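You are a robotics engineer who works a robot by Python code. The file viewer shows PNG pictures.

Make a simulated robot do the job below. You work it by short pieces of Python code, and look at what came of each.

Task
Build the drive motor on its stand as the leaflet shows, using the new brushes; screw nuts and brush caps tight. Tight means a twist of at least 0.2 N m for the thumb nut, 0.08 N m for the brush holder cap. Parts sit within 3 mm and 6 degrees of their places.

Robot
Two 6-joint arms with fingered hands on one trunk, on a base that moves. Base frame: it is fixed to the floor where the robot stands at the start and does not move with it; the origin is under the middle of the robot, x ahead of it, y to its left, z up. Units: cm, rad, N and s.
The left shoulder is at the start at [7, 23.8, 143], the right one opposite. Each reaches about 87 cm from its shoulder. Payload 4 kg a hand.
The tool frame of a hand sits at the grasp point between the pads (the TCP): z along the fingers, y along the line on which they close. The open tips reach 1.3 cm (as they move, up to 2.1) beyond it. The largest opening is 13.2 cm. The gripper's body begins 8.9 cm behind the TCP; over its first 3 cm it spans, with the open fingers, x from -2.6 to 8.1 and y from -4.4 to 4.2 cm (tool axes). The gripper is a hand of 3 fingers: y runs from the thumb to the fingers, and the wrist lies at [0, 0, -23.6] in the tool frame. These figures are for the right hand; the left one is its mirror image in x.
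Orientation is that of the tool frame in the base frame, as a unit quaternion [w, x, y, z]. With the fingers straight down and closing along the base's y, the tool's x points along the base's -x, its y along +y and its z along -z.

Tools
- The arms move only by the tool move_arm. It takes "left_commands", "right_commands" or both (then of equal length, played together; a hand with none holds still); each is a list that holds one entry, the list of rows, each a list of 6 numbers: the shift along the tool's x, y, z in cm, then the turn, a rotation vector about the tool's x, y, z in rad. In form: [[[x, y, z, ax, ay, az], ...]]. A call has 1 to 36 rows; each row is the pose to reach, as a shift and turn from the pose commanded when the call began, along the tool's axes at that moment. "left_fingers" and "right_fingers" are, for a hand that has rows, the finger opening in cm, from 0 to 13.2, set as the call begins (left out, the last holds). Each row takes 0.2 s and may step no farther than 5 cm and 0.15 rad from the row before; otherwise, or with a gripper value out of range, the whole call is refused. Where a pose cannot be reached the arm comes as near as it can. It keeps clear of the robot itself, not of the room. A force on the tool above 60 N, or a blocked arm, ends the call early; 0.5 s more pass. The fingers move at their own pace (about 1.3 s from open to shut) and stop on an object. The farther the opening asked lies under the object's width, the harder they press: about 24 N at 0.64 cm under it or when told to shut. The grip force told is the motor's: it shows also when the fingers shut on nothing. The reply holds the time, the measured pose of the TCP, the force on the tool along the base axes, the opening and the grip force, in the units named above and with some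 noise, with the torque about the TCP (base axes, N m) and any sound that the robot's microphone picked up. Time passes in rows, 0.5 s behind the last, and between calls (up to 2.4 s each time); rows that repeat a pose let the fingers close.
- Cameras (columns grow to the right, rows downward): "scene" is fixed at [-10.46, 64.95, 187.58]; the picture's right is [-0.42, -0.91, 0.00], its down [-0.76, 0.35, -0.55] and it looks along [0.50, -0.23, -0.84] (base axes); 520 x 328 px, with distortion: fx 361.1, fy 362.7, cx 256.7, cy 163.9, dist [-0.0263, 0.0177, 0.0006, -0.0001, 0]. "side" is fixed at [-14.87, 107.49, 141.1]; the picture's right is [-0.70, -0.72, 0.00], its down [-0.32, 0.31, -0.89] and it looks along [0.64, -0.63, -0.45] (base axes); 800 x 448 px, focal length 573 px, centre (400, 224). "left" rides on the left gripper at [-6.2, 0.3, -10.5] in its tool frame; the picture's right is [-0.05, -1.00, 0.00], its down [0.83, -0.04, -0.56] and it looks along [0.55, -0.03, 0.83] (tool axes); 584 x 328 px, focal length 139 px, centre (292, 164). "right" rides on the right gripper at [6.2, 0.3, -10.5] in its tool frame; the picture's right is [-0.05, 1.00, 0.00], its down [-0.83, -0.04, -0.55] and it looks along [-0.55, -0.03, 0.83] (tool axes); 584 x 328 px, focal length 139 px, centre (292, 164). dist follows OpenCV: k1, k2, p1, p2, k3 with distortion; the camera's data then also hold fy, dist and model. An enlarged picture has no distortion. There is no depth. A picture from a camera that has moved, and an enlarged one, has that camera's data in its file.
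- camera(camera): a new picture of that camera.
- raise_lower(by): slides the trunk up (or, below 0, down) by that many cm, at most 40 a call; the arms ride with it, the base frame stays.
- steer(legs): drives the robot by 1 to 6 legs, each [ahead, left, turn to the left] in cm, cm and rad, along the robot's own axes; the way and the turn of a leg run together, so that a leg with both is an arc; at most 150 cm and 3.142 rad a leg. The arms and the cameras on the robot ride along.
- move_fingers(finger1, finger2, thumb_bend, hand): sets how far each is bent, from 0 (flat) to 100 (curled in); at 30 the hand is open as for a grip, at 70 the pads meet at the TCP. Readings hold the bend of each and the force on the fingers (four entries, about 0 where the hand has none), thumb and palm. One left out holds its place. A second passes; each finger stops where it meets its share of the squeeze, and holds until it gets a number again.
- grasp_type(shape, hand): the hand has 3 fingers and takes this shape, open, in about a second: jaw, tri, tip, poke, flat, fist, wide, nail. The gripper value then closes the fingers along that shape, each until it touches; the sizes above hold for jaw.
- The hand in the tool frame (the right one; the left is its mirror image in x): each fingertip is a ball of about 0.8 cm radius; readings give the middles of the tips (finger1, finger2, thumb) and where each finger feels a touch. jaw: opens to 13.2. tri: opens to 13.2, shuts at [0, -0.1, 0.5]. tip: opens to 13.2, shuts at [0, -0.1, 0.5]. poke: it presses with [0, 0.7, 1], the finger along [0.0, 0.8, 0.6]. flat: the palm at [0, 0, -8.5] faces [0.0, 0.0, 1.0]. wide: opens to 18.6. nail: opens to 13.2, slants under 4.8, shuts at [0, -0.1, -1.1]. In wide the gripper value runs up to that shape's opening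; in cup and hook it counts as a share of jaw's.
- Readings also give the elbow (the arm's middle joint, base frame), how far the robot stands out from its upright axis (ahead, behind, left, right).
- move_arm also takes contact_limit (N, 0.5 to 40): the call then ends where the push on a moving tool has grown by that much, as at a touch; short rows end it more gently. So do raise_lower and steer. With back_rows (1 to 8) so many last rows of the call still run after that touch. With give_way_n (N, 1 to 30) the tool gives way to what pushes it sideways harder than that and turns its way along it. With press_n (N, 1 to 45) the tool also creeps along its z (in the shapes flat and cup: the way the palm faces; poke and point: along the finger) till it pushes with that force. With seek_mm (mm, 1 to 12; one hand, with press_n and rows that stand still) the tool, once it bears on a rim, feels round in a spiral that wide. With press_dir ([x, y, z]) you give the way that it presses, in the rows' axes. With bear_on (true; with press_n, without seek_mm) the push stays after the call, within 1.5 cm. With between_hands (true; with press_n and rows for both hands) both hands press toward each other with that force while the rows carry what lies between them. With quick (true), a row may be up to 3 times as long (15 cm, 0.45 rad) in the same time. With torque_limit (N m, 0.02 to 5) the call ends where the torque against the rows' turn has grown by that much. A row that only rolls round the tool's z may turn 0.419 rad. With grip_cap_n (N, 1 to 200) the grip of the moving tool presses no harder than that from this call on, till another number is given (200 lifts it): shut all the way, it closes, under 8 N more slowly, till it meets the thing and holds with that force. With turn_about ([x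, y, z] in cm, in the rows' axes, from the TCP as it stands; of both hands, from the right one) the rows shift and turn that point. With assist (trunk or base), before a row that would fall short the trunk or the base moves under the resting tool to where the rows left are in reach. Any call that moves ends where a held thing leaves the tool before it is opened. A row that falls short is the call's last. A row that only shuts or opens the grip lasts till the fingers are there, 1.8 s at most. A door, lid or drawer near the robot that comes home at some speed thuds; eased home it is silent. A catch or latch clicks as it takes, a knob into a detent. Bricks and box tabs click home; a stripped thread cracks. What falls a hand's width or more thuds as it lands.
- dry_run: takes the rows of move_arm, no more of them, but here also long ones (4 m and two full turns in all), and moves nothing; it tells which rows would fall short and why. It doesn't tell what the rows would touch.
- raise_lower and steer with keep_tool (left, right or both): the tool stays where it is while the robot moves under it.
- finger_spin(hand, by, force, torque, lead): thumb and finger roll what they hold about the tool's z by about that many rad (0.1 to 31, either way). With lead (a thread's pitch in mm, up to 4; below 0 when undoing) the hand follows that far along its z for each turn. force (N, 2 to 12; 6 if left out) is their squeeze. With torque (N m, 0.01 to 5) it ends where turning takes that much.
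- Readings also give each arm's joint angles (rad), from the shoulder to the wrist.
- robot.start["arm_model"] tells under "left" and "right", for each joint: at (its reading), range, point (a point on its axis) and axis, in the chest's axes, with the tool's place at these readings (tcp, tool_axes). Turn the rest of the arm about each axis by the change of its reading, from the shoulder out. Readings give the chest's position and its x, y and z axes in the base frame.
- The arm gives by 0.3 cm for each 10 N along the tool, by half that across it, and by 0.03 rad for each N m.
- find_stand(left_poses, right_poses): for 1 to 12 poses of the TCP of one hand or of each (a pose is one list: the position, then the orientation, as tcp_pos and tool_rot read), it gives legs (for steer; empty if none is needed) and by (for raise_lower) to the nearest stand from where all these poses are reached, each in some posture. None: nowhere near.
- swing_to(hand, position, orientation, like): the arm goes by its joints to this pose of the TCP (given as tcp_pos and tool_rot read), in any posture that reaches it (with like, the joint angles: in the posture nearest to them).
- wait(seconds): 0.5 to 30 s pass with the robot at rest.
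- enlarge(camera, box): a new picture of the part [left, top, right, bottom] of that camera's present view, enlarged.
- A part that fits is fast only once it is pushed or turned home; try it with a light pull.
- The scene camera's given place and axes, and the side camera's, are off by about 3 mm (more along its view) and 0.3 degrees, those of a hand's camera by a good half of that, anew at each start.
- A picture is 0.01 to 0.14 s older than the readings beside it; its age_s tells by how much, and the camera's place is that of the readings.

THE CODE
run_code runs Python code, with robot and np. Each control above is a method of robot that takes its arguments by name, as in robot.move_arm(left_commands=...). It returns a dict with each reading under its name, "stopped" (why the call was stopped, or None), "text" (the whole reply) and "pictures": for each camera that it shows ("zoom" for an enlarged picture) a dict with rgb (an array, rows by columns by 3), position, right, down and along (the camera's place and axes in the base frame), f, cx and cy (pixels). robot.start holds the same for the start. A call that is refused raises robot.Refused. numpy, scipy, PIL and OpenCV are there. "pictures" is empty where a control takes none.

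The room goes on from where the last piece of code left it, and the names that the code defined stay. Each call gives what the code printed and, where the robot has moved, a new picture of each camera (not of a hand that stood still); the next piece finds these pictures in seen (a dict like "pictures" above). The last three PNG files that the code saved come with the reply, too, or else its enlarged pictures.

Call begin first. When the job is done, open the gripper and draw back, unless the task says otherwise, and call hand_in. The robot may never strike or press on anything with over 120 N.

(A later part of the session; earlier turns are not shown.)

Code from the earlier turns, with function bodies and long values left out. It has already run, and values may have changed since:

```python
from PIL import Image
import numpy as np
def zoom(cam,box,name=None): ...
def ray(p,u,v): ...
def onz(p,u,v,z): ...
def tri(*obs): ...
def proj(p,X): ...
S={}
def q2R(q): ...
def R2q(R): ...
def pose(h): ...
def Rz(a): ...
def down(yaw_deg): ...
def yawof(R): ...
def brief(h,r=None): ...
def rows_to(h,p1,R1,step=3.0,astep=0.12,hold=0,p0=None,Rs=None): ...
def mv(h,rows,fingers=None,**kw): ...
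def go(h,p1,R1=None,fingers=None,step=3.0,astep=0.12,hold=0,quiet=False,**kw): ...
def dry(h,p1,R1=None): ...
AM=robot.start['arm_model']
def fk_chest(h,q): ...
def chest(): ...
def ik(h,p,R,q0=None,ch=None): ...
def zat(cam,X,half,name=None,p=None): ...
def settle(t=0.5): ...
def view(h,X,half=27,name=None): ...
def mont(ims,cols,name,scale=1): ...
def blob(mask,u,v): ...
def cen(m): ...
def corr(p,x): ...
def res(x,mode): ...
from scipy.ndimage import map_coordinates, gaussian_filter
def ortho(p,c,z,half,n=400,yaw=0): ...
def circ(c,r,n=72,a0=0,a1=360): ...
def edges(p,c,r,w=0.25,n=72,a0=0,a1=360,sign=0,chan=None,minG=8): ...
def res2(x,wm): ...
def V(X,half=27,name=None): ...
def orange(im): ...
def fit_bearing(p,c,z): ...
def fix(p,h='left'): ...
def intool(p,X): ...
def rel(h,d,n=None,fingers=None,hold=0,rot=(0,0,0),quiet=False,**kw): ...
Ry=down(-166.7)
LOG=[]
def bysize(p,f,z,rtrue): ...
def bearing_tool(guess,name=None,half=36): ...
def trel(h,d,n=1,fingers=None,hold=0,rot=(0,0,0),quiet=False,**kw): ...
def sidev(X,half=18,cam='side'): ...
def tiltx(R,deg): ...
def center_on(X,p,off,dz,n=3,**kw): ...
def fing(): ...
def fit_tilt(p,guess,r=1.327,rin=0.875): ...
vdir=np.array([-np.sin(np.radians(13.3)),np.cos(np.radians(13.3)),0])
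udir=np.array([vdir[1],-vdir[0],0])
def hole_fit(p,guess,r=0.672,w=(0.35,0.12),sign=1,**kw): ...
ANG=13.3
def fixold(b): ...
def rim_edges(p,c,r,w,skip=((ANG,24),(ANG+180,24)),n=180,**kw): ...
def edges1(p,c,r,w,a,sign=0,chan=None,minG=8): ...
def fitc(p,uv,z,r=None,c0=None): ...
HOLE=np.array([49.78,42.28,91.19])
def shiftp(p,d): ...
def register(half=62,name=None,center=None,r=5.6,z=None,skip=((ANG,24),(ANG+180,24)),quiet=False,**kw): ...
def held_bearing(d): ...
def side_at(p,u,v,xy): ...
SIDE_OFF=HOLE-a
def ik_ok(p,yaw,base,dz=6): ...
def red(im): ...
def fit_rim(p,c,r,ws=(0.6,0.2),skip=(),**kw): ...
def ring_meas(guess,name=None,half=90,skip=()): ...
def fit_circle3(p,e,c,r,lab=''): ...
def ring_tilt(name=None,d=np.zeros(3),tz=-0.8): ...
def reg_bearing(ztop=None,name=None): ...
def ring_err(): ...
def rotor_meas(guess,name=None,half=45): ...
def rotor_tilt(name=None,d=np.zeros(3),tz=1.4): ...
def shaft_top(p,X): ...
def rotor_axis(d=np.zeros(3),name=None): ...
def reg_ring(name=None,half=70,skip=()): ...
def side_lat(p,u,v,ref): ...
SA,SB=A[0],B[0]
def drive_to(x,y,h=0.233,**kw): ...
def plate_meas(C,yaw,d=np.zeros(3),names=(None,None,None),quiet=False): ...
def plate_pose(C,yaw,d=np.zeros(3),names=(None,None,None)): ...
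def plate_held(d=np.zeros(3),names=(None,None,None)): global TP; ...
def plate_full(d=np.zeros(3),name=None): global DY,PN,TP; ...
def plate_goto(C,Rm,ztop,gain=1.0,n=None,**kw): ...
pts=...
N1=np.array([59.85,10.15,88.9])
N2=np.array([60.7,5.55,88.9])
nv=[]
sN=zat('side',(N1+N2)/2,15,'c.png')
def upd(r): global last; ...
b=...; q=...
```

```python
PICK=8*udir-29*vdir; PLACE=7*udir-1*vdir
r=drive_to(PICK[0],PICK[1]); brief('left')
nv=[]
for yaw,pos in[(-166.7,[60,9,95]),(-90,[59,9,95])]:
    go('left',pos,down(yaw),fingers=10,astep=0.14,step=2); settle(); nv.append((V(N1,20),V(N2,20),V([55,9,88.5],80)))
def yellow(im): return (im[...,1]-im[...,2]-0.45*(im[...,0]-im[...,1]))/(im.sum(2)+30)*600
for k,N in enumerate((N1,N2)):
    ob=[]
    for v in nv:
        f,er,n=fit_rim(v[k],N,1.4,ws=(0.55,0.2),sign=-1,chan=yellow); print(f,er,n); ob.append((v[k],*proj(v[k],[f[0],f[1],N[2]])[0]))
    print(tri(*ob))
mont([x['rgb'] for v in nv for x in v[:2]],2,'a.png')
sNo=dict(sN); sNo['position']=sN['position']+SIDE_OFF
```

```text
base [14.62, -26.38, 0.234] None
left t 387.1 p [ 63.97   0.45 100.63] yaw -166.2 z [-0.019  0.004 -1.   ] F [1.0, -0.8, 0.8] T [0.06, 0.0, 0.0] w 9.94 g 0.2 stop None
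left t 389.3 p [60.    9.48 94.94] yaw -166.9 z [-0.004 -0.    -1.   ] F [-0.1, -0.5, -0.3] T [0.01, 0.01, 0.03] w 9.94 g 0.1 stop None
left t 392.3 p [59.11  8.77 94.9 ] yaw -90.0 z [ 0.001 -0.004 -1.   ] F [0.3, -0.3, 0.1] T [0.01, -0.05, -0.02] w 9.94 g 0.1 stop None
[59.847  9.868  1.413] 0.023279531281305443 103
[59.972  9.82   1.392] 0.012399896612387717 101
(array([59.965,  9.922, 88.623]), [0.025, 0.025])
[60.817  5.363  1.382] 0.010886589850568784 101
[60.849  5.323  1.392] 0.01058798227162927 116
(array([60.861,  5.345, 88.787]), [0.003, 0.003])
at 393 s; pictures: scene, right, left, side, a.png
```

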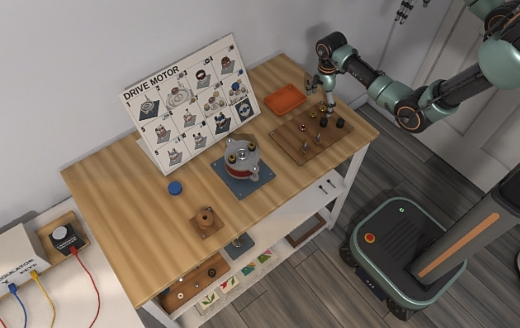

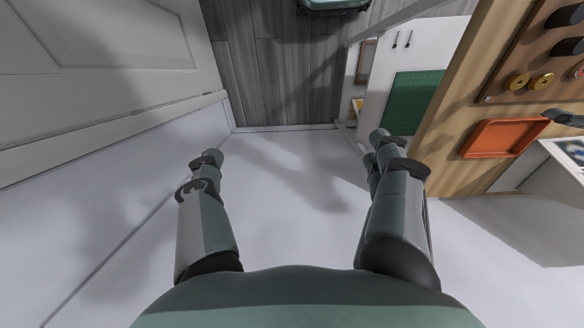

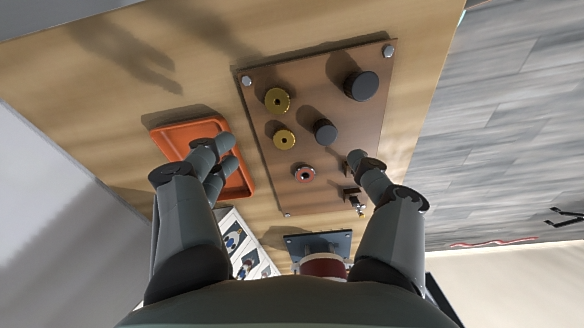

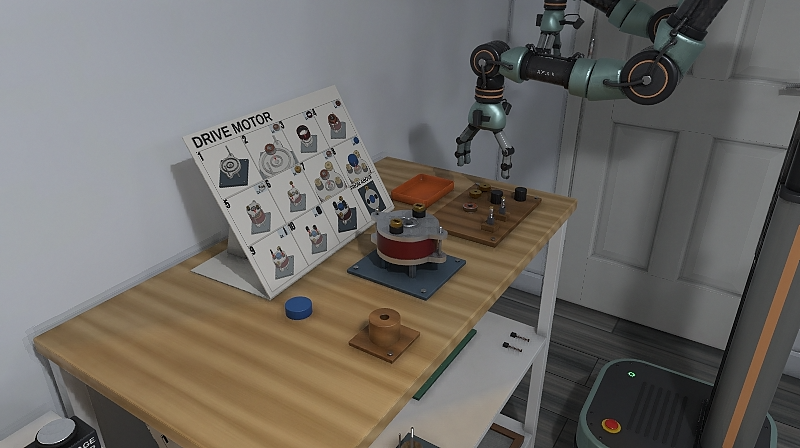

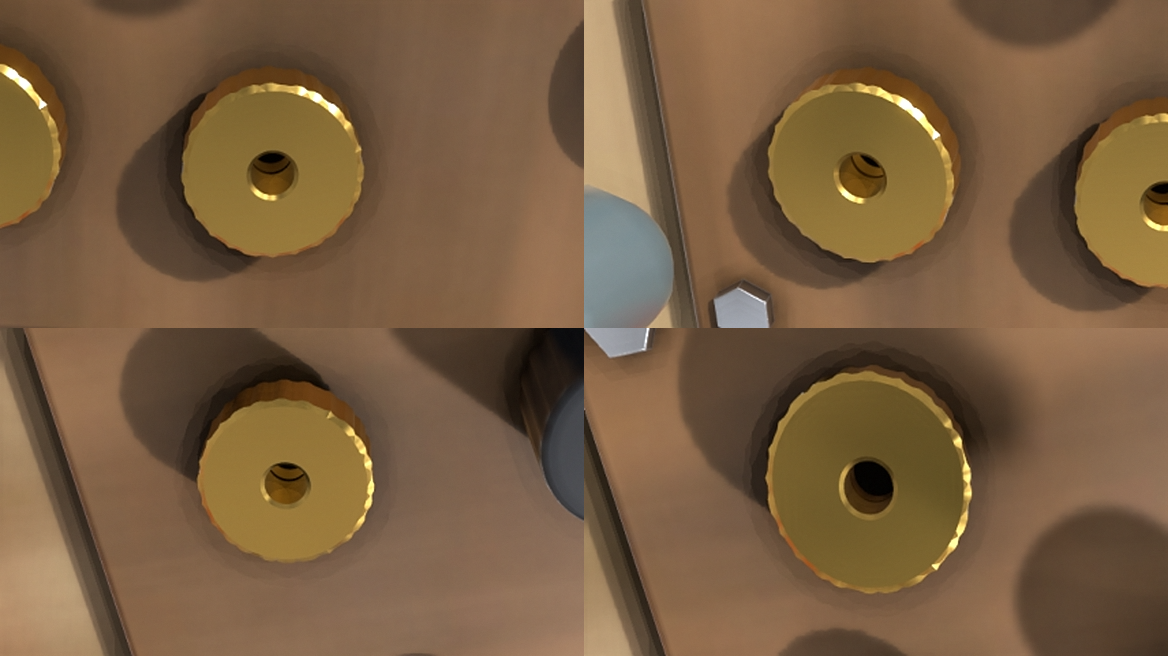

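```python
print(tri((nv[0][0],272,174),(nv[1][0],286,157)),tri((nv[0][1],277,178),(nv[1][1],283,160)))
N1=np.array([59.95,9.9,88.78]); N2=np.array([60.86,5.35,88.78])
print('side: top',side_at(sNo,327,276,N1),'head bottom',side_at(sNo,327,367,N1[:2]+1.4*np.array([-0.608,0.794])),'neck foot',side_at(sNo,327,380,N1[:2]+0.9*np.array([-0.608,0.794])))
def nut_meas(guess,name=None,d=np.zeros(3),quiet=False):
    g=np.array(guess,float); p=shiftp(V(g-d,22,name),d)
    f,er,n=fit_rim(p,g-[0,0,0.05],1.39,ws=(0.5,0.18),sign=-1,chan=yellow,minG=20)
    c=np.array([f[0],f[1],g[2]])
    for w in(0.15,0.08):
        e=edges(p,c,0.36,w,n=48); fh,eh=fitc(p,e,g[2],c0=c); c[:2]=fh[:2]
    if not quiet: print('nut rim',f,round(er,3),n,'hole',fh,round(eh,3),'tool',intool(p,c))
    return intool(p,c),c,p
Rn=tiltx(down(-111.7),-0.7)
go('left',N1+[0,0,4]-Rn@[0,0.13,0],Rn,fingers=3.3,step=1.5); settle()
t,X,p=nut_meas(N1); assert np.linalg.norm(X-N1)<0.5
center_on(X,p,[0,0.13],-(t[2]-1.8)); settle(); t,X,p=nut_meas(N1)
center_on(X,p,[0,0.13],-2.3,n=16,contact_limit=2.5); settle(); fing(); print(S.get('left_touch'))
t,X,p=nut_meas(N1,'a.png'); zat('side',N1,22,'b.png');
```

```text
(array([59.978,  9.925, 88.739]), [0.007, 0.007]) (array([60.887,  5.361, 88.75 ]), [0.007, 0.007])
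side: top [59.984  9.926 88.879] head bottom [59.061 10.983 87.961] neck foot [59.355 10.578 87.523]
left t 394.0 p [59.63  9.99 92.77] yaw -111.5 z [ 0.016 -0.006 -1.   ] F [0.0, -0.7, -0.7] T [-0.03, -0.02, 0.0] w 4.36 g 2.2 stop None
nut rim [59.953  9.873  1.401] 0.017 102 hole [59.969  9.86   0.356] 0.007 tool [0.053 0.242 4.052]
left t 395.6 p [59.79 10.03 90.54] yaw -111.5 z [ 0.016 -0.006 -1.   ] F [0.0, -0.3, 0.6] T [0.04, 0.01, 0.02] w 3.35 g 0.1 stop None
nut rim [59.863  9.85   1.397] 0.013 102 hole [59.863  9.86   0.358] 0.009 tool [-0.083  0.043  1.784]
left t 399.9 p [59.83  9.85 88.7 ] yaw -111.5 z [ 0.013 -0.005 -1.   ] F [0.0, -0.3, 2.4] T [0.03, 0.07, -0.01] w 3.25 g 0.0 stop stopped in row 16 (left hand): the force on the tool changed by as much as was asked; the commanded pose now lies on the row's line, as far along as the tool got
   tips [[-1.17, 2.53, 0.49], [1.18, 2.46, 0.44], [0.02, -2.51, 0.4]] ff [0.0, 0.0, 0.1, 0.0, 1.4, 0.1] w 3.42 g 0.1
[None, None, [0.04, -2.9, 1.47]]
nut rim [59.953  9.918  1.403] 0.009 103 hole [59.94   9.959  0.372] 0.014 tool [ 0.059  0.038 -0.103]
at 400 s; pictures: scene, left, side, a.png, b.png
```

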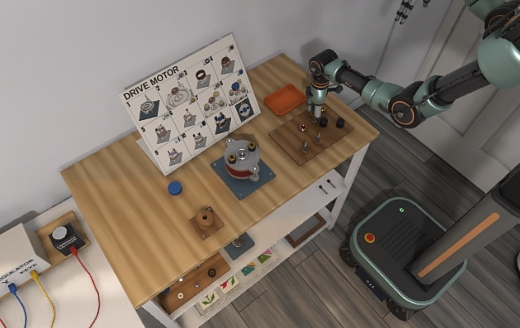

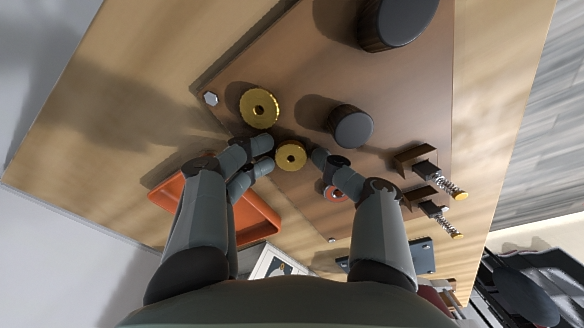

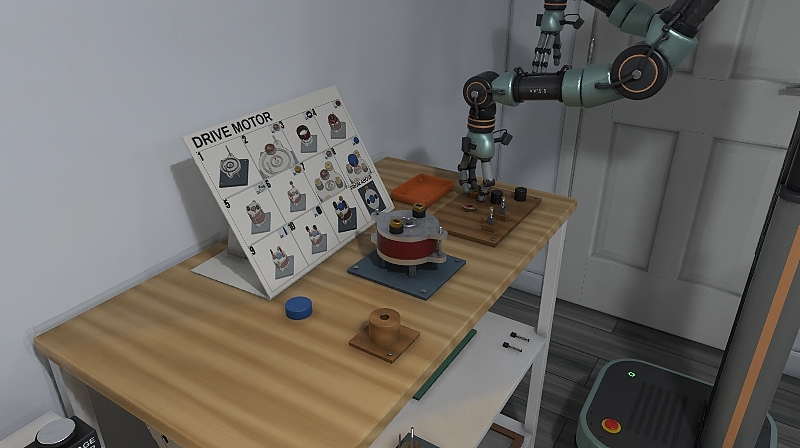

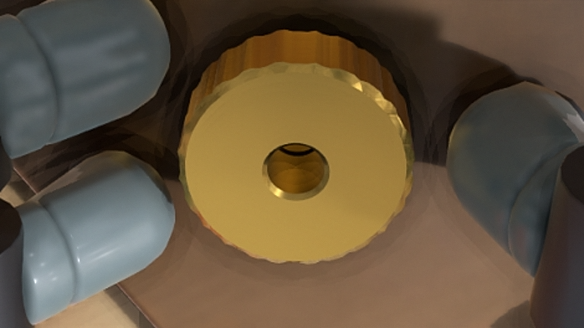

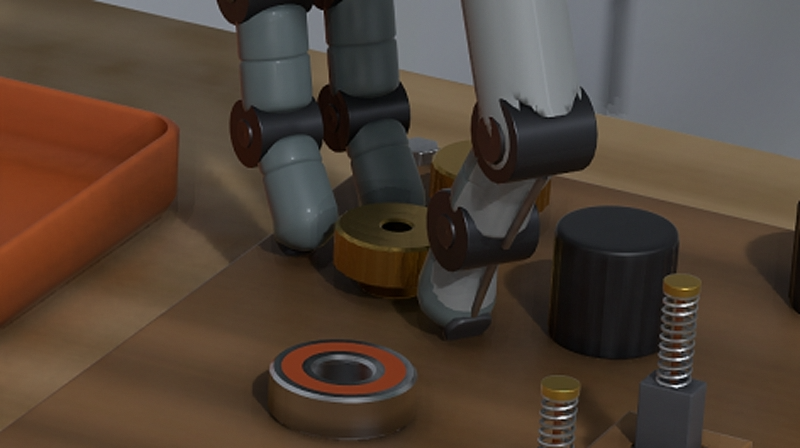

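```python
r=trel('left',[0.04,-0.05,-0.08],1,fingers=2.7,hold=3); fing()
r=trel('left',[0,0,0],1,fingers=0,hold=6,grip_cap_n=10); fing(); print(r.get('left_touch'))
t,X,p=nut_meas(N1); TN=t.copy()
r=rel('left',[0,0,1.2],n=4); settle(1.0); fing()
def nut_held(d=np.zeros(3),name=None):
    P,R=pose('left'); g=P+R@TN+d; p=shiftp(V(g-d,22,name),d)
    f,er,n=fit_rim(p,g-[0,0,0.05],1.39,ws=(0.4,0.18),sign=-1,chan=yellow,minG=20)
    c=np.array([f[0],f[1],g[2]-0.05]); e=rim_edges(p,c,f[2],0.15,(),sign=-1,chan=yellow,minG=20)
    x=fit_circle3(p,e,c,1.40,'nut'); return x,p
x,p=nut_held(name='a.png'); zat('side',N1+[0,0,1],18,'b.png');
```

```text
left t 402.7 p [59.72  9.93 88.74] yaw -111.5 z [ 0.016 -0.006 -1.   ] F [-0.3, 0.2, 0.5] T [-0.01, -0.03, 0.03] w 2.72 g 0.1 stop stopped in row 4 (left hand): the held thing left the tool; the commanded pose is now the measured one
   tips [[-1.25, 2.06, 0.51], [1.17, 2.06, 0.51], [-0.03, -2.27, 0.38]] ff [0.0, 0.0, 0.0, 0.1, 0.0, 0.1] w 2.72 g 0.1
left t 404.9 p [59.74  9.93 88.73] yaw -111.5 z [ 0.016 -0.006 -1.   ] F [-0.7, 0.5, -0.5] T [0.01, 0.01, -0.04] w 1.96 g 10.1 stop None
   tips [[-1.22, 1.85, 0.48], [1.22, 1.64, 0.45], [0.03, -1.71, 0.41]] ff [4.3, 4.3, 0.0, 0.1, 8.4, 0.0] w 1.96 g 10.1
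[[-0.91, 1.31, 0.48], [0.73, 1.33, 0.49], [0.16, -1.11, 0.33]]
nut rim [59.917  9.91   1.386] 0.019 101 hole [59.897  9.884  0.366] 0.009 tool [ 0.024  0.125 -0.015]
left t 406.1 p [59.8   9.87 89.86] yaw -111.5 z [ 0.016 -0.006 -1.   ] F [-0.2, 0.1, -0.7] T [-0.01, 0.01, 0.0] w 1.96 g 10.0 stop None
   tips [[-1.22, 1.85, 0.48], [1.22, 1.64, 0.45], [0.03, -1.71, 0.41]] ff [4.5, 4.3, 0.0, 0.1, 8.5, 0.1] w 1.96 g 9.9
   nut centre [60.193 10.248 89.516] tool [0.472 0.227 0.424] tilt deg [9.671 4.019] er 0.0158
at 407 s; pictures: scene, left, side, a.png, b.png
```

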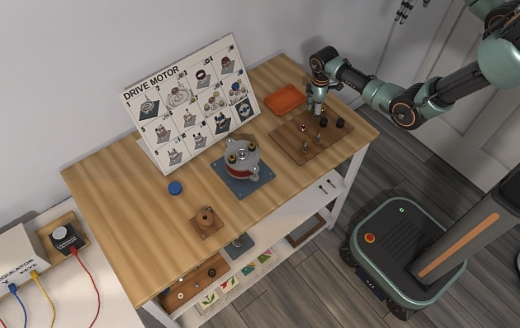

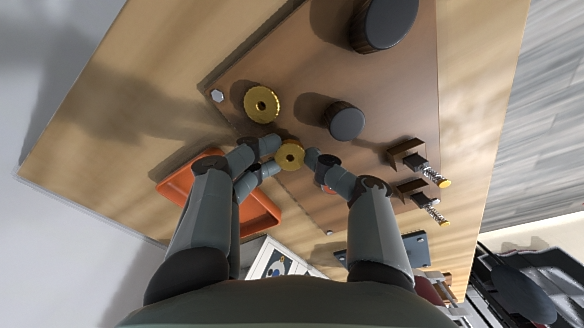

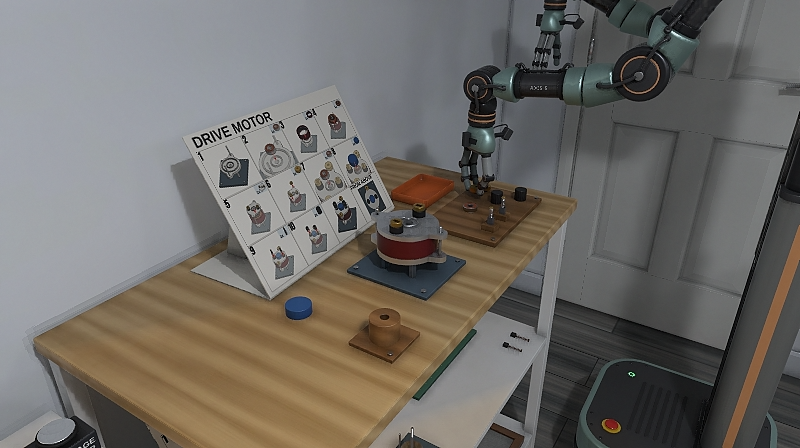

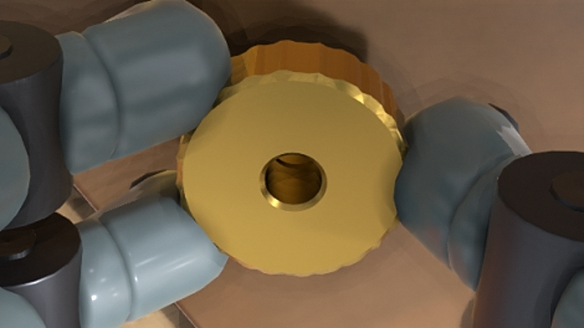

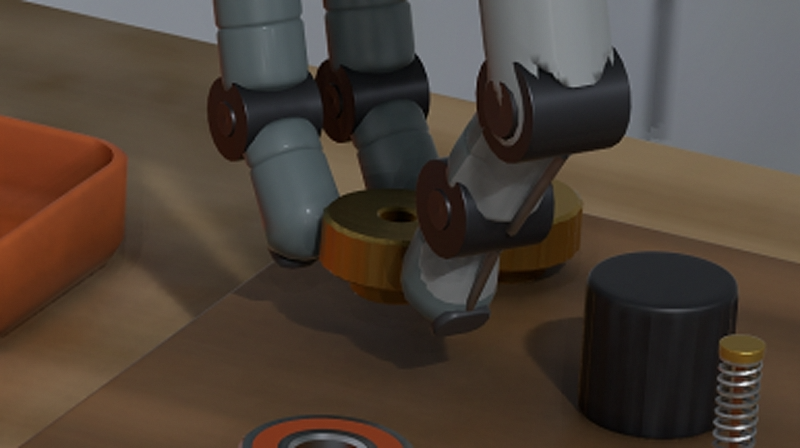

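```python
r=rel('left',[0,0,4],n=5)
P,R=pose('left'); tg=58.5*udir-5*vdir; tg[2]=100.6
Rk=Rz(np.radians(75))@R
r=go('left',tg,Rk,step=1.0,astep=0.12); fing(); assert not r['stopped']
r=drive_to(PLACE[0],PLACE[1]); brief('left'); fing()
P,R=pose('left'); Rk=Rz(np.radians(50))@R
r=go('left',[SB[0],SB[1],101.0],Rk,step=1.0,astep=0.12); settle(); fing(); print(S['left_joint angles'])
PC=np.array([HOLE[0],HOLE[1],95.56])
def reg_plate(name=None,half=75,extra=(),quiet=False,center=None):
    p=V(PC if center is None else center,half,name); f,er,k=fit_rim(p,PC,5.6,ws=(0.45,0.18),skip=((ANG,24),(ANG+180,24),(ANG+90,17),(ANG-90,17))+tuple(extra),minG=20)
    X=bysize(p,f,PC[2],5.6); d=PC-X
    if not quiet: print('  regPlate shift',d,'r',round(f[2],3),'er',round(er,4),k)
    return d
d=reg_plate('a.png'); ps=shiftp(V(SB+[0,0,1.5],30,'b.png'),d); print(proj(ps,SB))
P,R=pose('left'); t,X,p=nut_meas(P+R@TN+d,d=d)
```

```text
left t 408.6 p [59.79  9.98 93.88] yaw -111.5 z [ 0.018 -0.005 -1.   ] F [-0.1, -0.3, -1.2] T [0.02, -0.03, 0.02] w 1.93 g 10.1 stop None
left t 411.2 p [ 58.23   8.44 100.68] yaw -36.5 z [ 0.008  0.01  -1.   ] F [0.0, 0.2, -0.2] T [0.01, 0.01, -0.02] w 1.93 g 10.3 stop None
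   tips [[-1.22, 1.85, 0.48], [1.22, 1.64, 0.45], [0.03, -1.71, 0.41]] ff [4.9, 4.1, 0.0, 0.0, 8.5, 0.1] w 1.93 g 10.3
base [7.08, 0.82, 0.234] None
left t 413.7 p [ 50.34  35.81 100.75] yaw -36.1 z [ 0.006  0.013 -1.   ] F [0.6, -0.1, -0.5] T [-0.02, 0.0, 0.02] w 1.93 g 9.6 stop None
   tips [[-1.22, 1.85, 0.48], [1.22, 1.64, 0.45], [0.03, -1.71, 0.41]] ff [4.8, 4.1, 0.0, 0.1, 8.6, 0.0] w 1.93 g 9.6
left t 415.9 p [ 43.29  40.75 100.89] yaw 13.7 z [-0.009  0.009 -1.   ] F [-0.3, 0.8, -1.2] T [-0.02, -0.03, 0.0] w 1.93 g 10.1 stop None
   tips [[-1.22, 1.85, 0.48], [1.22, 1.64, 0.45], [0.03, -1.71, 0.41]] ff [4.8, 4.3, 0.0, 0.0, 8.6, 0.0] w 1.93 g 10.1
[0.113, 0.204, 0.0, 1.765, 0.199, -1.878, 1.609]
  regPlate shift [ 0.015  0.099 -0.016] r 5.606 er 0.0044 78
[[302.027 144.312]]
nut rim [43.156 40.845  1.388] 0.013 99 hole [43.18  40.888  0.366] 0.011 tool [0.099 0.166 0.078]
at 416 s; pictures: scene, right, left, side, a.png, b.png
```

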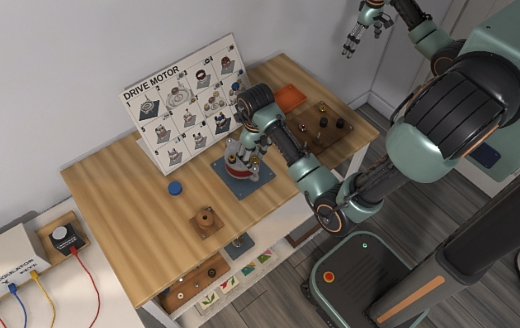

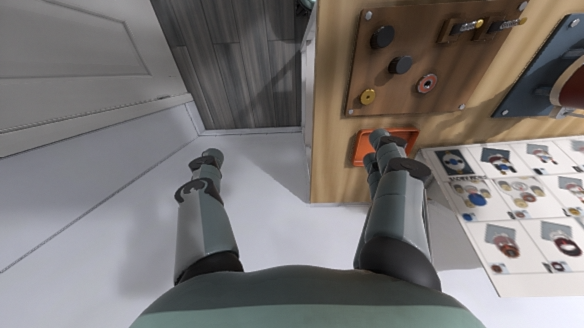

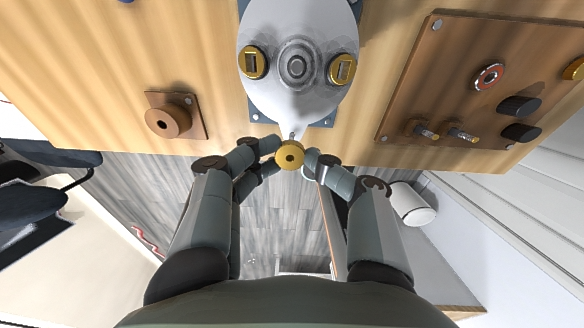

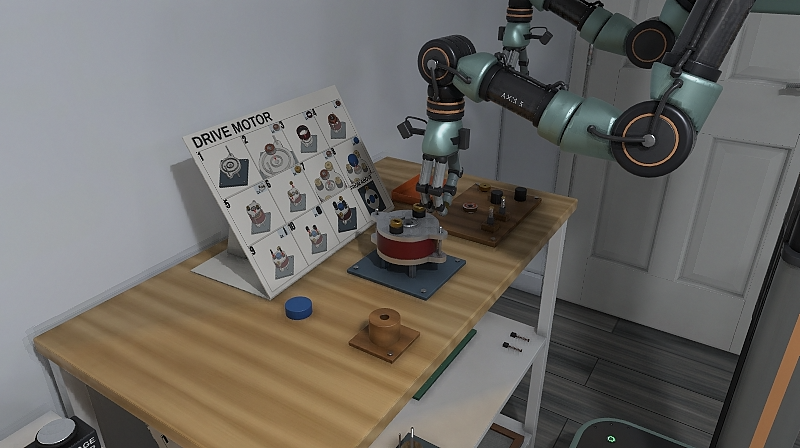

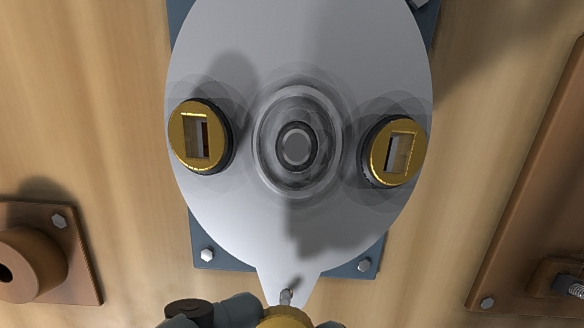

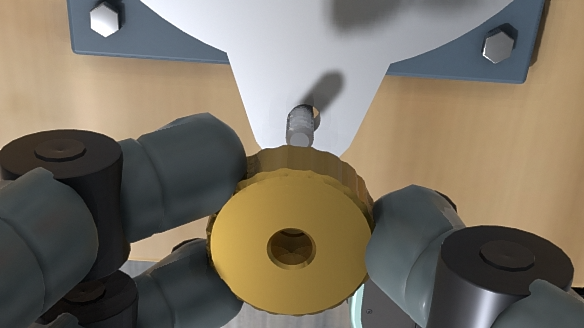

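```python
SBr=onz(ps,300,141,96.82); print(SBr,SBr-SB)
def held_pos(d,TT):
    p=shiftp(fix(robot.camera(camera='left')['pictures']['left']),d); return p['tcp']+p['R']@TT,p
def nut_tool():
    global TN
    g,p=held_pos(np.zeros(3),TN); t,X,p=nut_meas(g,quiet=True); TN=np.array([t[0],t[1],TN[2]]); print('  TN',TN)
nut_tool()
def servo(target,TT,z,tol=0.06,tries=5,reg=None,first=1.0,**kw):
    for i in range(tries):
        d=reg(); X,p=held_pos(d,TT); e=np.array([target[0],target[1],z])-X; print('  servo err',e)
        if (np.hypot(*e[:2])<tol and abs(e[2])<0.2) or i==tries-1: return e
        g=first if i==0 else 0.7
        rel('left',[g*e[0],g*e[1],e[2] if abs(e[2])>0.1 else 0],n=int(2+abs(e[2])/0.6),quiet=True,**kw); settle()
regP=lambda: reg_plate(quiet=True)
e=servo(SBr,TN,98.55,reg=regP)
r=rel('left',[0.5*e[0],0.5*e[1],-1.7],n=16,contact_limit=3); settle(); print(S['left_mean force'])
d=reg_plate('a.png'); X,p=held_pos(d,TN); print(X,X-SBr)
zat('side',SB+[0,0,0.5],18,'b.png');
```

```text
[43.283 40.818 96.82 ] [0.062 0.063 0.008]
  TN [ 0.084  0.138 -0.015]
  servo err [ 0.08  -0.046 -2.443]
  servo err [ 0.043 -0.028  0.047]
left t 421.7 p [43.25 40.69 97.31] yaw 13.7 z [-0.009  0.011 -1.   ] F [-1.5, -1.4, 0.0] T [0.0, 0.0, 0.01] w 1.93 g 9.9 stop stopped in row 15 (left hand): the force on the tool changed by as much as was asked; the commanded pose now lies on the row's line, as far along as the tool got
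[-1.25, -2.16, 0.61]
  regPlate shift [ 0.045  0.084 -0.038] r 5.618 er 0.0037 59
[43.198 40.852 97.331] [-0.084  0.034  0.511]
at 422 s; pictures: scene, left, side, a.png, b.png
```

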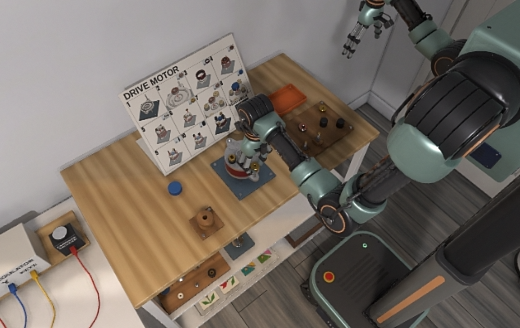

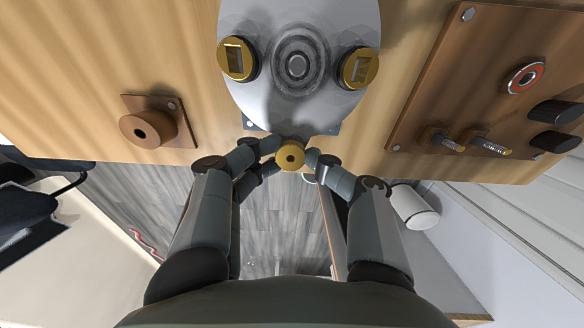

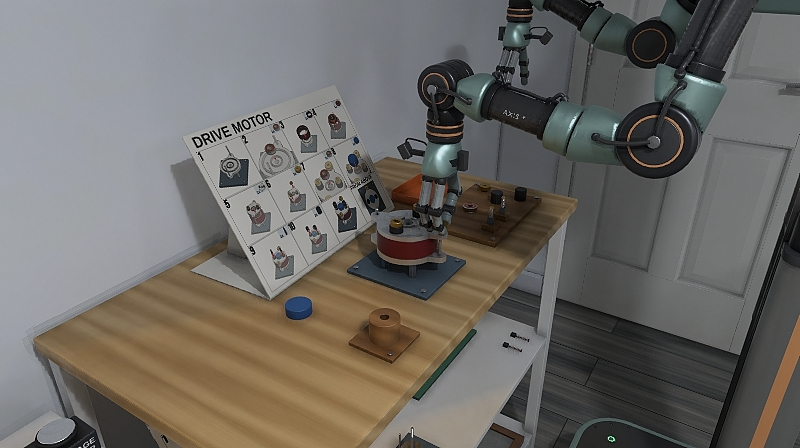

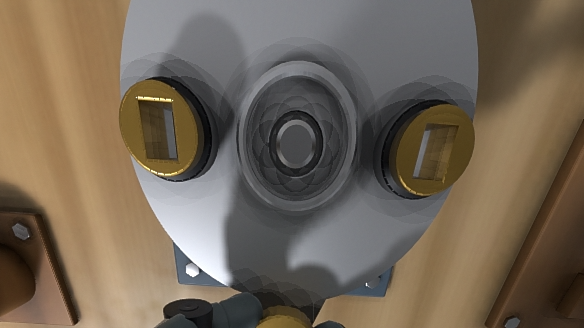

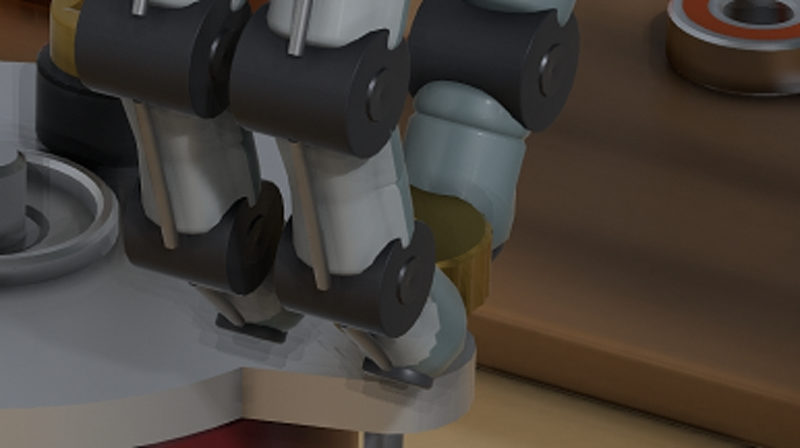

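```python
def turn(ang,step=0.14,about=None,hold=0,**kw):
    n=int(np.ceil(abs(ang)/step)); rows=[[0,0,0,0,0,float(ang*(i+1)/n)] for i in range(n)]; rows+=[rows[-1]]*hold
    q0=S['left_joint angles'][6]; z0=S['left_tcp_pos'][2]
    if about is not None: kw['turn_about']=[float(a) for a in about]
    r=mv('left',rows,**kw); brief('left'); print('   turned %.2f dz %.2f'%(q0-S['left_joint angles'][6],S['left_tcp_pos'][2]-z0),'j7',S['left_joint angles'][6]); return r
r=trel('left',[0,0,0],1,hold=4,press_n=3); fing()
r=turn(4.4,about=[TN[0],TN[1],0],press_n=3,torque_limit=0.15); fing()
P,R=pose('left'); V(P,27,'a.png'); zat('side',SB+[0,0,0.3],18,'b.png');
```

```text
left t 423.4 p [43.24 40.7  97.29] yaw 13.7 z [-0.007  0.011 -1.   ] F [-1.9, -2.3, 1.0] T [-0.02, 0.0, 0.01] w 1.97 g 10.3 stop None
   tips [[-1.19, 1.62, 0.52], [1.22, 1.64, 0.45], [0.03, -1.71, 0.41]] ff [4.0, 5.5, 0.1, 0.0, 10.0, 0.0] w 1.97 g 10.3
left t 430.2 p [43.41 40.96 97.18] yaw 121.7 z [-0.006  0.015 -1.   ] F [2.0, -0.5, 0.5] T [-0.02, 0.01, 0.03] w 1.97 g 9.7 stop None
   turned 4.39 dz -0.11 j7 -2.808
   tips [[-1.19, 1.62, 0.52], [1.22, 1.64, 0.45], [0.03, -1.71, 0.41]] ff [3.5, 6.2, 0.0, 0.0, 9.7, 0.0] w 1.97 g 9.7
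at 430 s; pictures: scene, left, side, a.png, b.png
```

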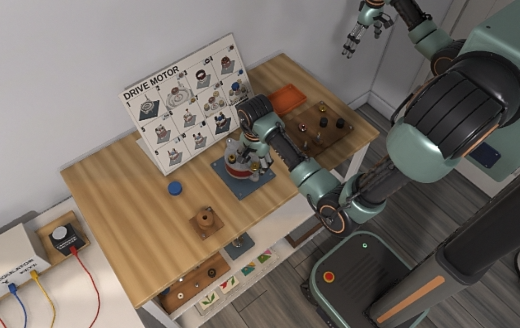

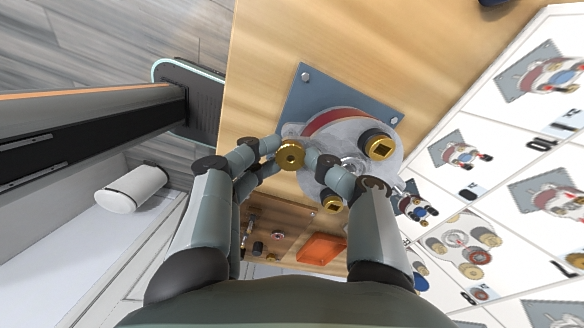

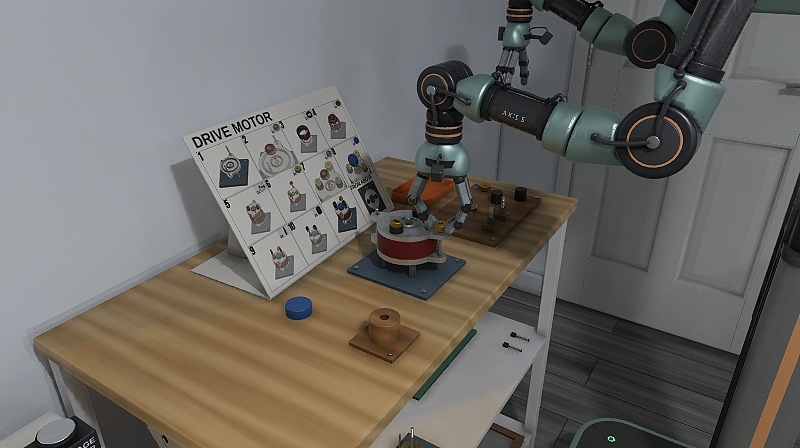

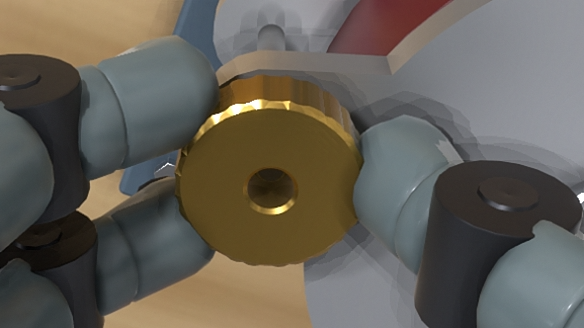

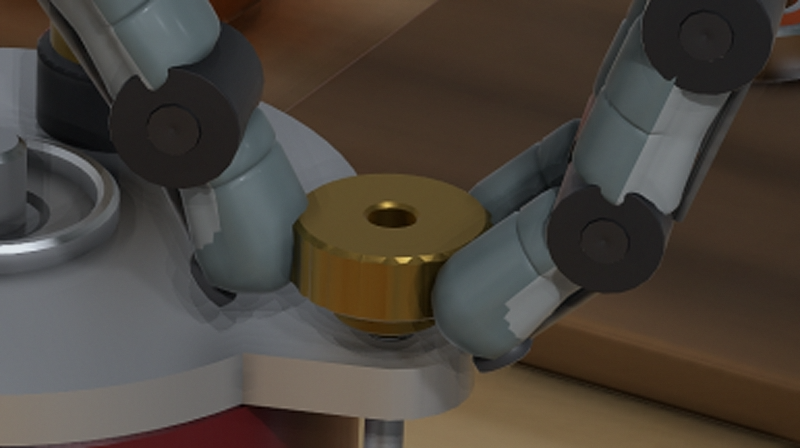

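```python
def nut_height(Sx):
    z=zat('side',np.array([Sx[0],Sx[1],97.0]),14); g=z['rgb'].astype(float)
    q=dict(z); q['position']=z['position']+SIDE_OFF; u,v=proj(q,[Sx[0],Sx[1],97.1])[0]
    gm=gaussian_filter(g.mean(2),1.5); sub=gm[int(v)-28:int(v)+28,int(u)-45:int(u)+45]; th=0.5*(sub.min()+np.median(sub))
    m=np.zeros(gm.shape,bool); m[int(v)-28:int(v)+28,int(u)-45:int(u)+45]=sub<th; m=blob(m,u,v); ys,xs=np.nonzero(m)
    c=((xs.min()+xs.max()+1)/2,(ys.min()+ys.max()+1)/2); l,h,_=side_lat(z,*c,np.array(Sx)); print('  nut top z %.3f lat %.3f px'%(h,l),c,xs.max()-xs.min()); return h,z
h,z=nut_height(SB); Image.fromarray(z['rgb']).save('c.png')
def regrip(Sx,ztop,back,cap=10,opening=3.3,tz=0.03):
    trel('left',[0,0,0],1,fingers=opening,hold=3,quiet=True)
    turn(-back,step=0.149,about=[0.03,0.13,0]) if back<=5.3 else (turn(-back/2,step=0.149,about=[0.03,0.13,0]),turn(-back/2,step=0.149,about=[0.03,0.13,0]))
    for i in range(3):
        settle(); t,X,p=nut_meas([Sx[0],Sx[1],ztop],quiet=True); e=t-[0.03,0.13,tz]; print('   centring',e)
        if np.hypot(*e[:2])<0.09 and abs(e[2])<0.08: break
        trel('left',0.8*e,2,quiet=True)
    trel('left',[0,0,0],1,fingers=0,hold=5,grip_cap_n=cap); fing()
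regrip(SB,h,5.2)
r=turn(5.1,step=0.145,about=[0.03,0.13,0],press_n=2,torque_limit=0.12); fing()
h,z=nut_height(SB); Image.fromarray(z['rgb']).save('b.png')
```

```text
nut top z 97.313 lat -0.065 px (np.float64(390.0), np.float64(209.0)) 59
left t 439.5 p [43.26 40.78 97.04] yaw 59.8 z [-0.006  0.015 -1.   ] F [-0.1, 0.2, -0.4] T [0.0, 0.03, 0.0] w 3.31 g 0.1 stop None
   turned -5.20 dz -0.07 j7 2.393
   centring [ 0.086 -0.137 -0.261]
   centring [-0.063 -0.045 -0.065]
left t 443.2 p [43.26 40.68 97.26] yaw 59.6 z [-0.008  0.014 -1.   ] F [0.8, -1.4, -0.4] T [-0.01, 0.02, 0.01] w 1.99 g 8.6 stop None
   tips [[-1.21, 1.82, 0.43], [1.24, 1.61, 0.51], [0.0, -1.78, 0.4]] ff [3.7, 3.1, 0.0, 0.0, 7.4, 0.0] w 1.99 g 8.6
left t 450.9 p [43.39 40.87 97.26] yaw 127.2 z [-0.005  0.016 -1.   ] F [-1.3, 2.5, 2.2] T [0.0, 0.01, 0.03] w 1.85 g 10.2 stop None
   turned 5.11 dz 0.00 j7 -2.716
   tips [[-1.19, 1.75, 0.49], [1.24, 1.61, 0.51], [0.0, -1.78, 0.4]] ff [5.6, 5.1, 0.0, 0.0, 9.3, 0.1] w 1.85 g 10.2
  nut top z 97.253 lat -0.068 px (np.float64(389.5), np.float64(214.0)) 60
at 451 s; pictures: scene, left, side, c.png, b.png
```

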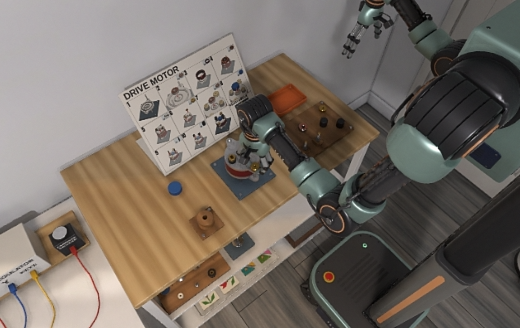

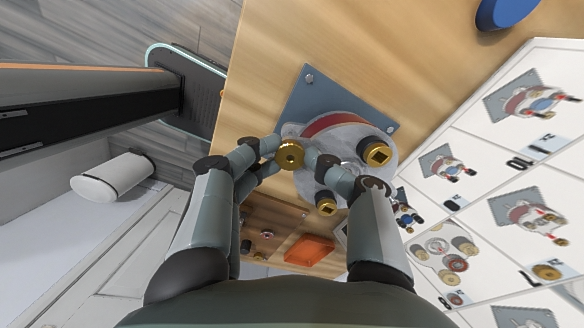

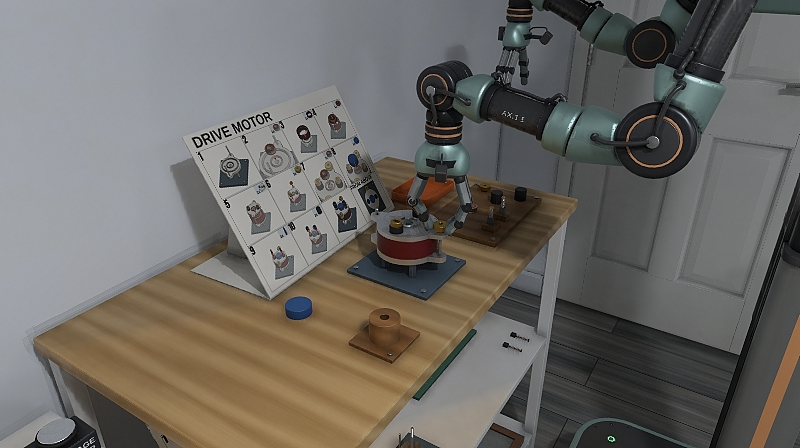

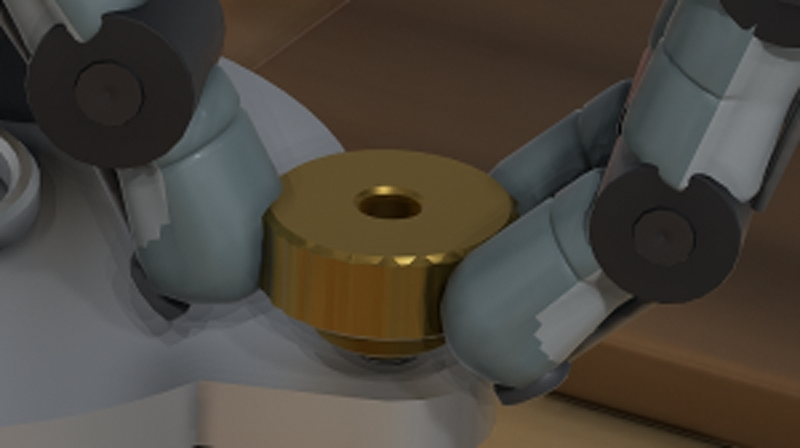

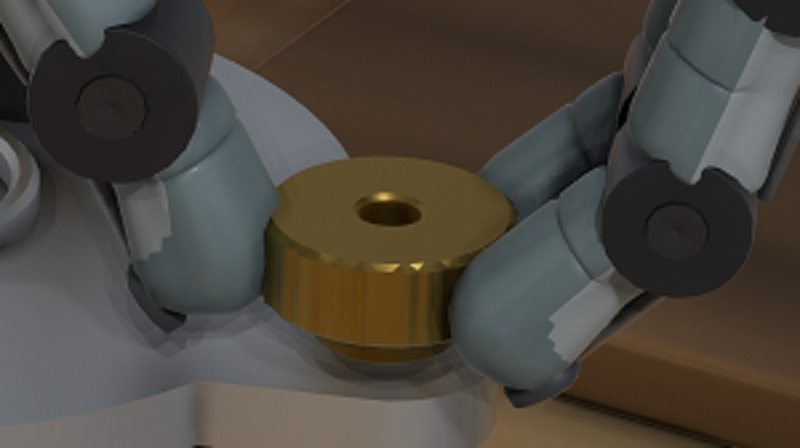

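```python
for k in range(5):
    regrip(SB,h,5.1,cap=14,tz=0.06)
    r=turn(5.1,step=0.145,about=[0.03,0.13,0],press_n=1.5,torque_limit=0.12); fing(); print(r.get('left_touch'))
    h,z=nut_height(SB)
    if r['stopped']: break
Image.fromarray(z['rgb']).save('b.png'); V(pose('left')[0],27,'a.png');
```

```text
left t 460.2 p [43.3  40.74 97.02] yaw 59.5 z [-0.005  0.013 -1.   ] F [0.3, -0.3, -0.4] T [0.03, 0.02, -0.06] w 3.24 g 0.0 stop None
   turned -5.10 dz -0.08 j7 2.389
   centring [-0.045 -0.075 -0.251]
   centring [ 0.012  0.05  -0.086]
   centring [-0.007  0.019  0.006]
left t 465.2 p [43.46 40.77 97.33] yaw 59.3 z [-0.007  0.012 -1.   ] F [1.2, 0.6, 0.6] T [0.01, 0.0, 0.0] w 1.89 g 13.9 stop None
   tips [[-1.22, 1.73, 0.54], [1.18, 1.82, 0.5], [0.01, -1.71, 0.38]] ff [6.7, 6.7, 0.0, 0.0, 13.7, 0.0] w 1.89 g 13.9
left t 472.9 p [43.38 40.92 97.13] yaw 127.4 z [-0.007  0.012 -1.   ] F [-0.7, 0.8, 2.3] T [-0.02, 0.02, 0.03] w 1.82 g 13.6 stop None
   turned 5.10 dz -0.20 j7 -2.71
   tips [[-1.22, 1.73, 0.54], [1.18, 1.82, 0.5], [0.01, -1.71, 0.38]] ff [6.9, 7.4, 0.0, 0.1, 12.4, 0.0] w 1.82 g 13.6
[[-0.78, 1.34, 0.5], [0.83, 1.34, 0.55], [-0.1, -1.07, 0.39]]
  nut top z 97.187 lat -0.066 px (np.float64(389.5), np.float64(219.5)) 60
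left t 482.2 p [43.54 40.83 97.07] yaw 59.8 z [-0.004  0.011 -1.   ] F [-0.3, 0.3, 0.3] T [-0.01, 0.02, 0.01] w 3.15 g 0.2 stop None
   turned -5.10 dz 0.05 j7 2.391
   centring [ 0.015  0.034 -0.163]
   centring [ 0.016 -0.026  0.118]
   centring [0.103 0.039 0.007]
left t 487.5 p [43.72 40.6  97.15] yaw 59.6 z [-0.009  0.011 -1.   ] F [1.0, -0.4, 0.7] T [0.01, -0.02, 0.02] w 1.62 g 13.4 stop None
   tips [[-1.23, 1.7, 0.5], [1.24, 1.77, 0.51], [-0.02, -1.68, 0.32]] ff [6.9, 7.4, 0.0, 0.0, 14.5, 0.0] w 1.62 g 13.4
left t 495.2 p [43.3  40.96 97.02] yaw 127.4 z [-0.005  0.013 -1.   ] F [1.6, 2.4, 0.2] T [0.0, 0.0, 0.03] w 1.62 g 14.2 stop None
   turned 5.10 dz -0.13 j7 -2.71
   tips [[-1.23, 1.7, 0.5], [1.19, 1.73, 0.46], [0.02, -1.74, 0.51]] ff [6.6, 6.9, 0.1, 0.1, 15.5, 0.0] w 1.62 g 14.2
[[-0.9, 1.2, 0.48], [0.85, 1.26, 0.48], [-0.01, -1.2, 0.35]]
  nut top z 97.090 lat -0.069 px (np.float64(389.0), np.float64(227.5)) 61
left t 504.5 p [43.4  40.68 97.07] yaw 59.7 z [-0.005  0.013 -1.   ] F [1.4, -0.3, 0.4] T [-0.02, -0.01, -0.02] w 3.2 g 0.0 stop None
   turned -5.10 dz 0.05 j7 2.389
   centring [ 0.    -0.087 -0.042]
left t 506.7 p [43.37 40.85 97.07] yaw 59.5 z [-0.007  0.017 -1.   ] F [0.9, 1.0, -0.5] T [0.01, 0.0, 0.01] w 1.87 g 14.3 stop None
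   tips [[-1.11, 1.66, 0.55], [1.18, 1.6, 0.57], [0.04, -1.83, 0.44]] ff [6.0, 7.3, 0.1, 0.0, 13.3, 0.0] w 1.87 g 14.3
left t 514.4 p [43.37 40.95 96.84] yaw 127.3 z [-0.003  0.013 -1.   ] F [-1.0, 0.8, 2.5] T [-0.03, 0.02, 0.03] w 1.87 g 13.8 stop None
   turned 5.10 dz -0.23 j7 -2.714
   tips [[-1.21, 1.57, 0.46], [1.18, 1.6, 0.57], [0.04, -1.83, 0.44]] ff [7.3, 9.2, 0.0, 0.0, 14.6, 0.1] w 1.87 g 13.8
[[-0.73, 1.14, 0.46], [0.75, 1.16, 0.52], [0.08, -1.12, 0.49]]
  nut top z 97.012 lat -0.072 px (np.float64(388.5), np.float64(234.0)) 60
left t 524.1 p [42.9  39.91 96.67] yaw 59.1 z [-0.015 -0.002 -1.   ] F [-8.9, -15.2, 0.7] T [-0.2, 0.08, -0.5] w 3.42 g 0.0 stop None
   turned -5.09 dz -0.24 j7 2.381
   centring [-1.076 -0.034 -0.345]
   centring [-0.986 -0.167 -0.28 ]
   centring [1.48  0.081 0.056]
left t 530.9 p [43.7  41.12 97.  ] yaw 59.6 z [-0.003  0.017 -1.   ] F [-0.4, 0.8, 0.3] T [0.01, 0.05, 0.0] w 1.89 g 10.0 stop None
   tips [[-1.18, 1.37, 0.51], [1.19, 1.99, 0.44], [0.06, -1.71, 0.34]] ff [4.0, 4.4, 0.0, 0.1, 7.5, 0.0] w 1.89 g 10.0
left t 539.8 p [43.22 41.44 97.01] yaw 127.4 z [-0.018  0.013 -1.   ] F [-5.5, 4.3, 0.5] T [-0.01, 0.02, 0.03] w 1.76 g 14.3 stop None
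   turned 5.10 dz 0.01 j7 -2.714
   tips [[-1.18, 1.37, 0.51], [1.2, 2.03, 0.47], [0.04, -1.49, 0.29]] ff [7.3, 9.5, 0.1, 0.0, 12.1, 0.1] w 1.76 g 14.3
[[-0.64, 1.07, 0.5], [0.91, 1.67, 0.46], [0.19, -0.89, 0.35]]
  nut top z 96.940 lat -0.069 px (np.float64(388.5), np.float64(240.0)) 60
left t 550.5 p [43.61 41.14 97.02] yaw 59.9 z [-0.006  0.018 -1.   ] F [0.1, -0.3, 0.5] T [-0.03, 0.02, 0.0] w 3.46 g 0.0 stop None
   turned -5.10 dz -0.04 j7 2.391
   centring [ 0.469 -0.016 -0.004]
   centring [ 0.112 -0.017  0.132]
   centring [-0.052 -0.037 -0.092]
left t 556.4 p [43.45 40.68 96.94] yaw 59.7 z [-0.011  0.019 -1.   ] F [-1.1, -0.7, -0.1] T [-0.01, -0.02, 0.0] w 2.05 g 9.8 stop None
   tips [[-1.24, 1.86, 0.42], [1.15, 1.85, 0.55], [0.03, -1.77, 0.27]] ff [3.6, 4.6, 0.0, 0.0, 7.2, 0.1] w 2.05 g 9.8
left t 559.7 p [43.33 40.57 96.97] yaw -10.1 z [-0.011  0.015 -1.   ] F [-0.6, -0.1, -0.2] T [-0.01, 0.01, 0.0] w 2.05 g 13.9 stop stopped in row 11 (left hand): the torque grew by the amount asked; the commanded pose is now the measured one
   turned 1.21 dz 0.03 j7 1.173
   tips [[-1.2, 1.52, 0.38], [1.31, 1.69, 0.5], [0.03, -1.77, 0.27]] ff [6.9, 8.3, 0.0, 0.1, 12.7, 0.0] w 2.05 g 13.9
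[[-0.77, 1.2, 0.34], [0.84, 1.24, 0.51], [0.09, -1.06, 0.3]]
  nut top z 96.945 lat -0.091 px (np.float64(386.5), np.float64(239.5)) 64
at 560 s; pictures: scene, left, side, b.png, a.png
```

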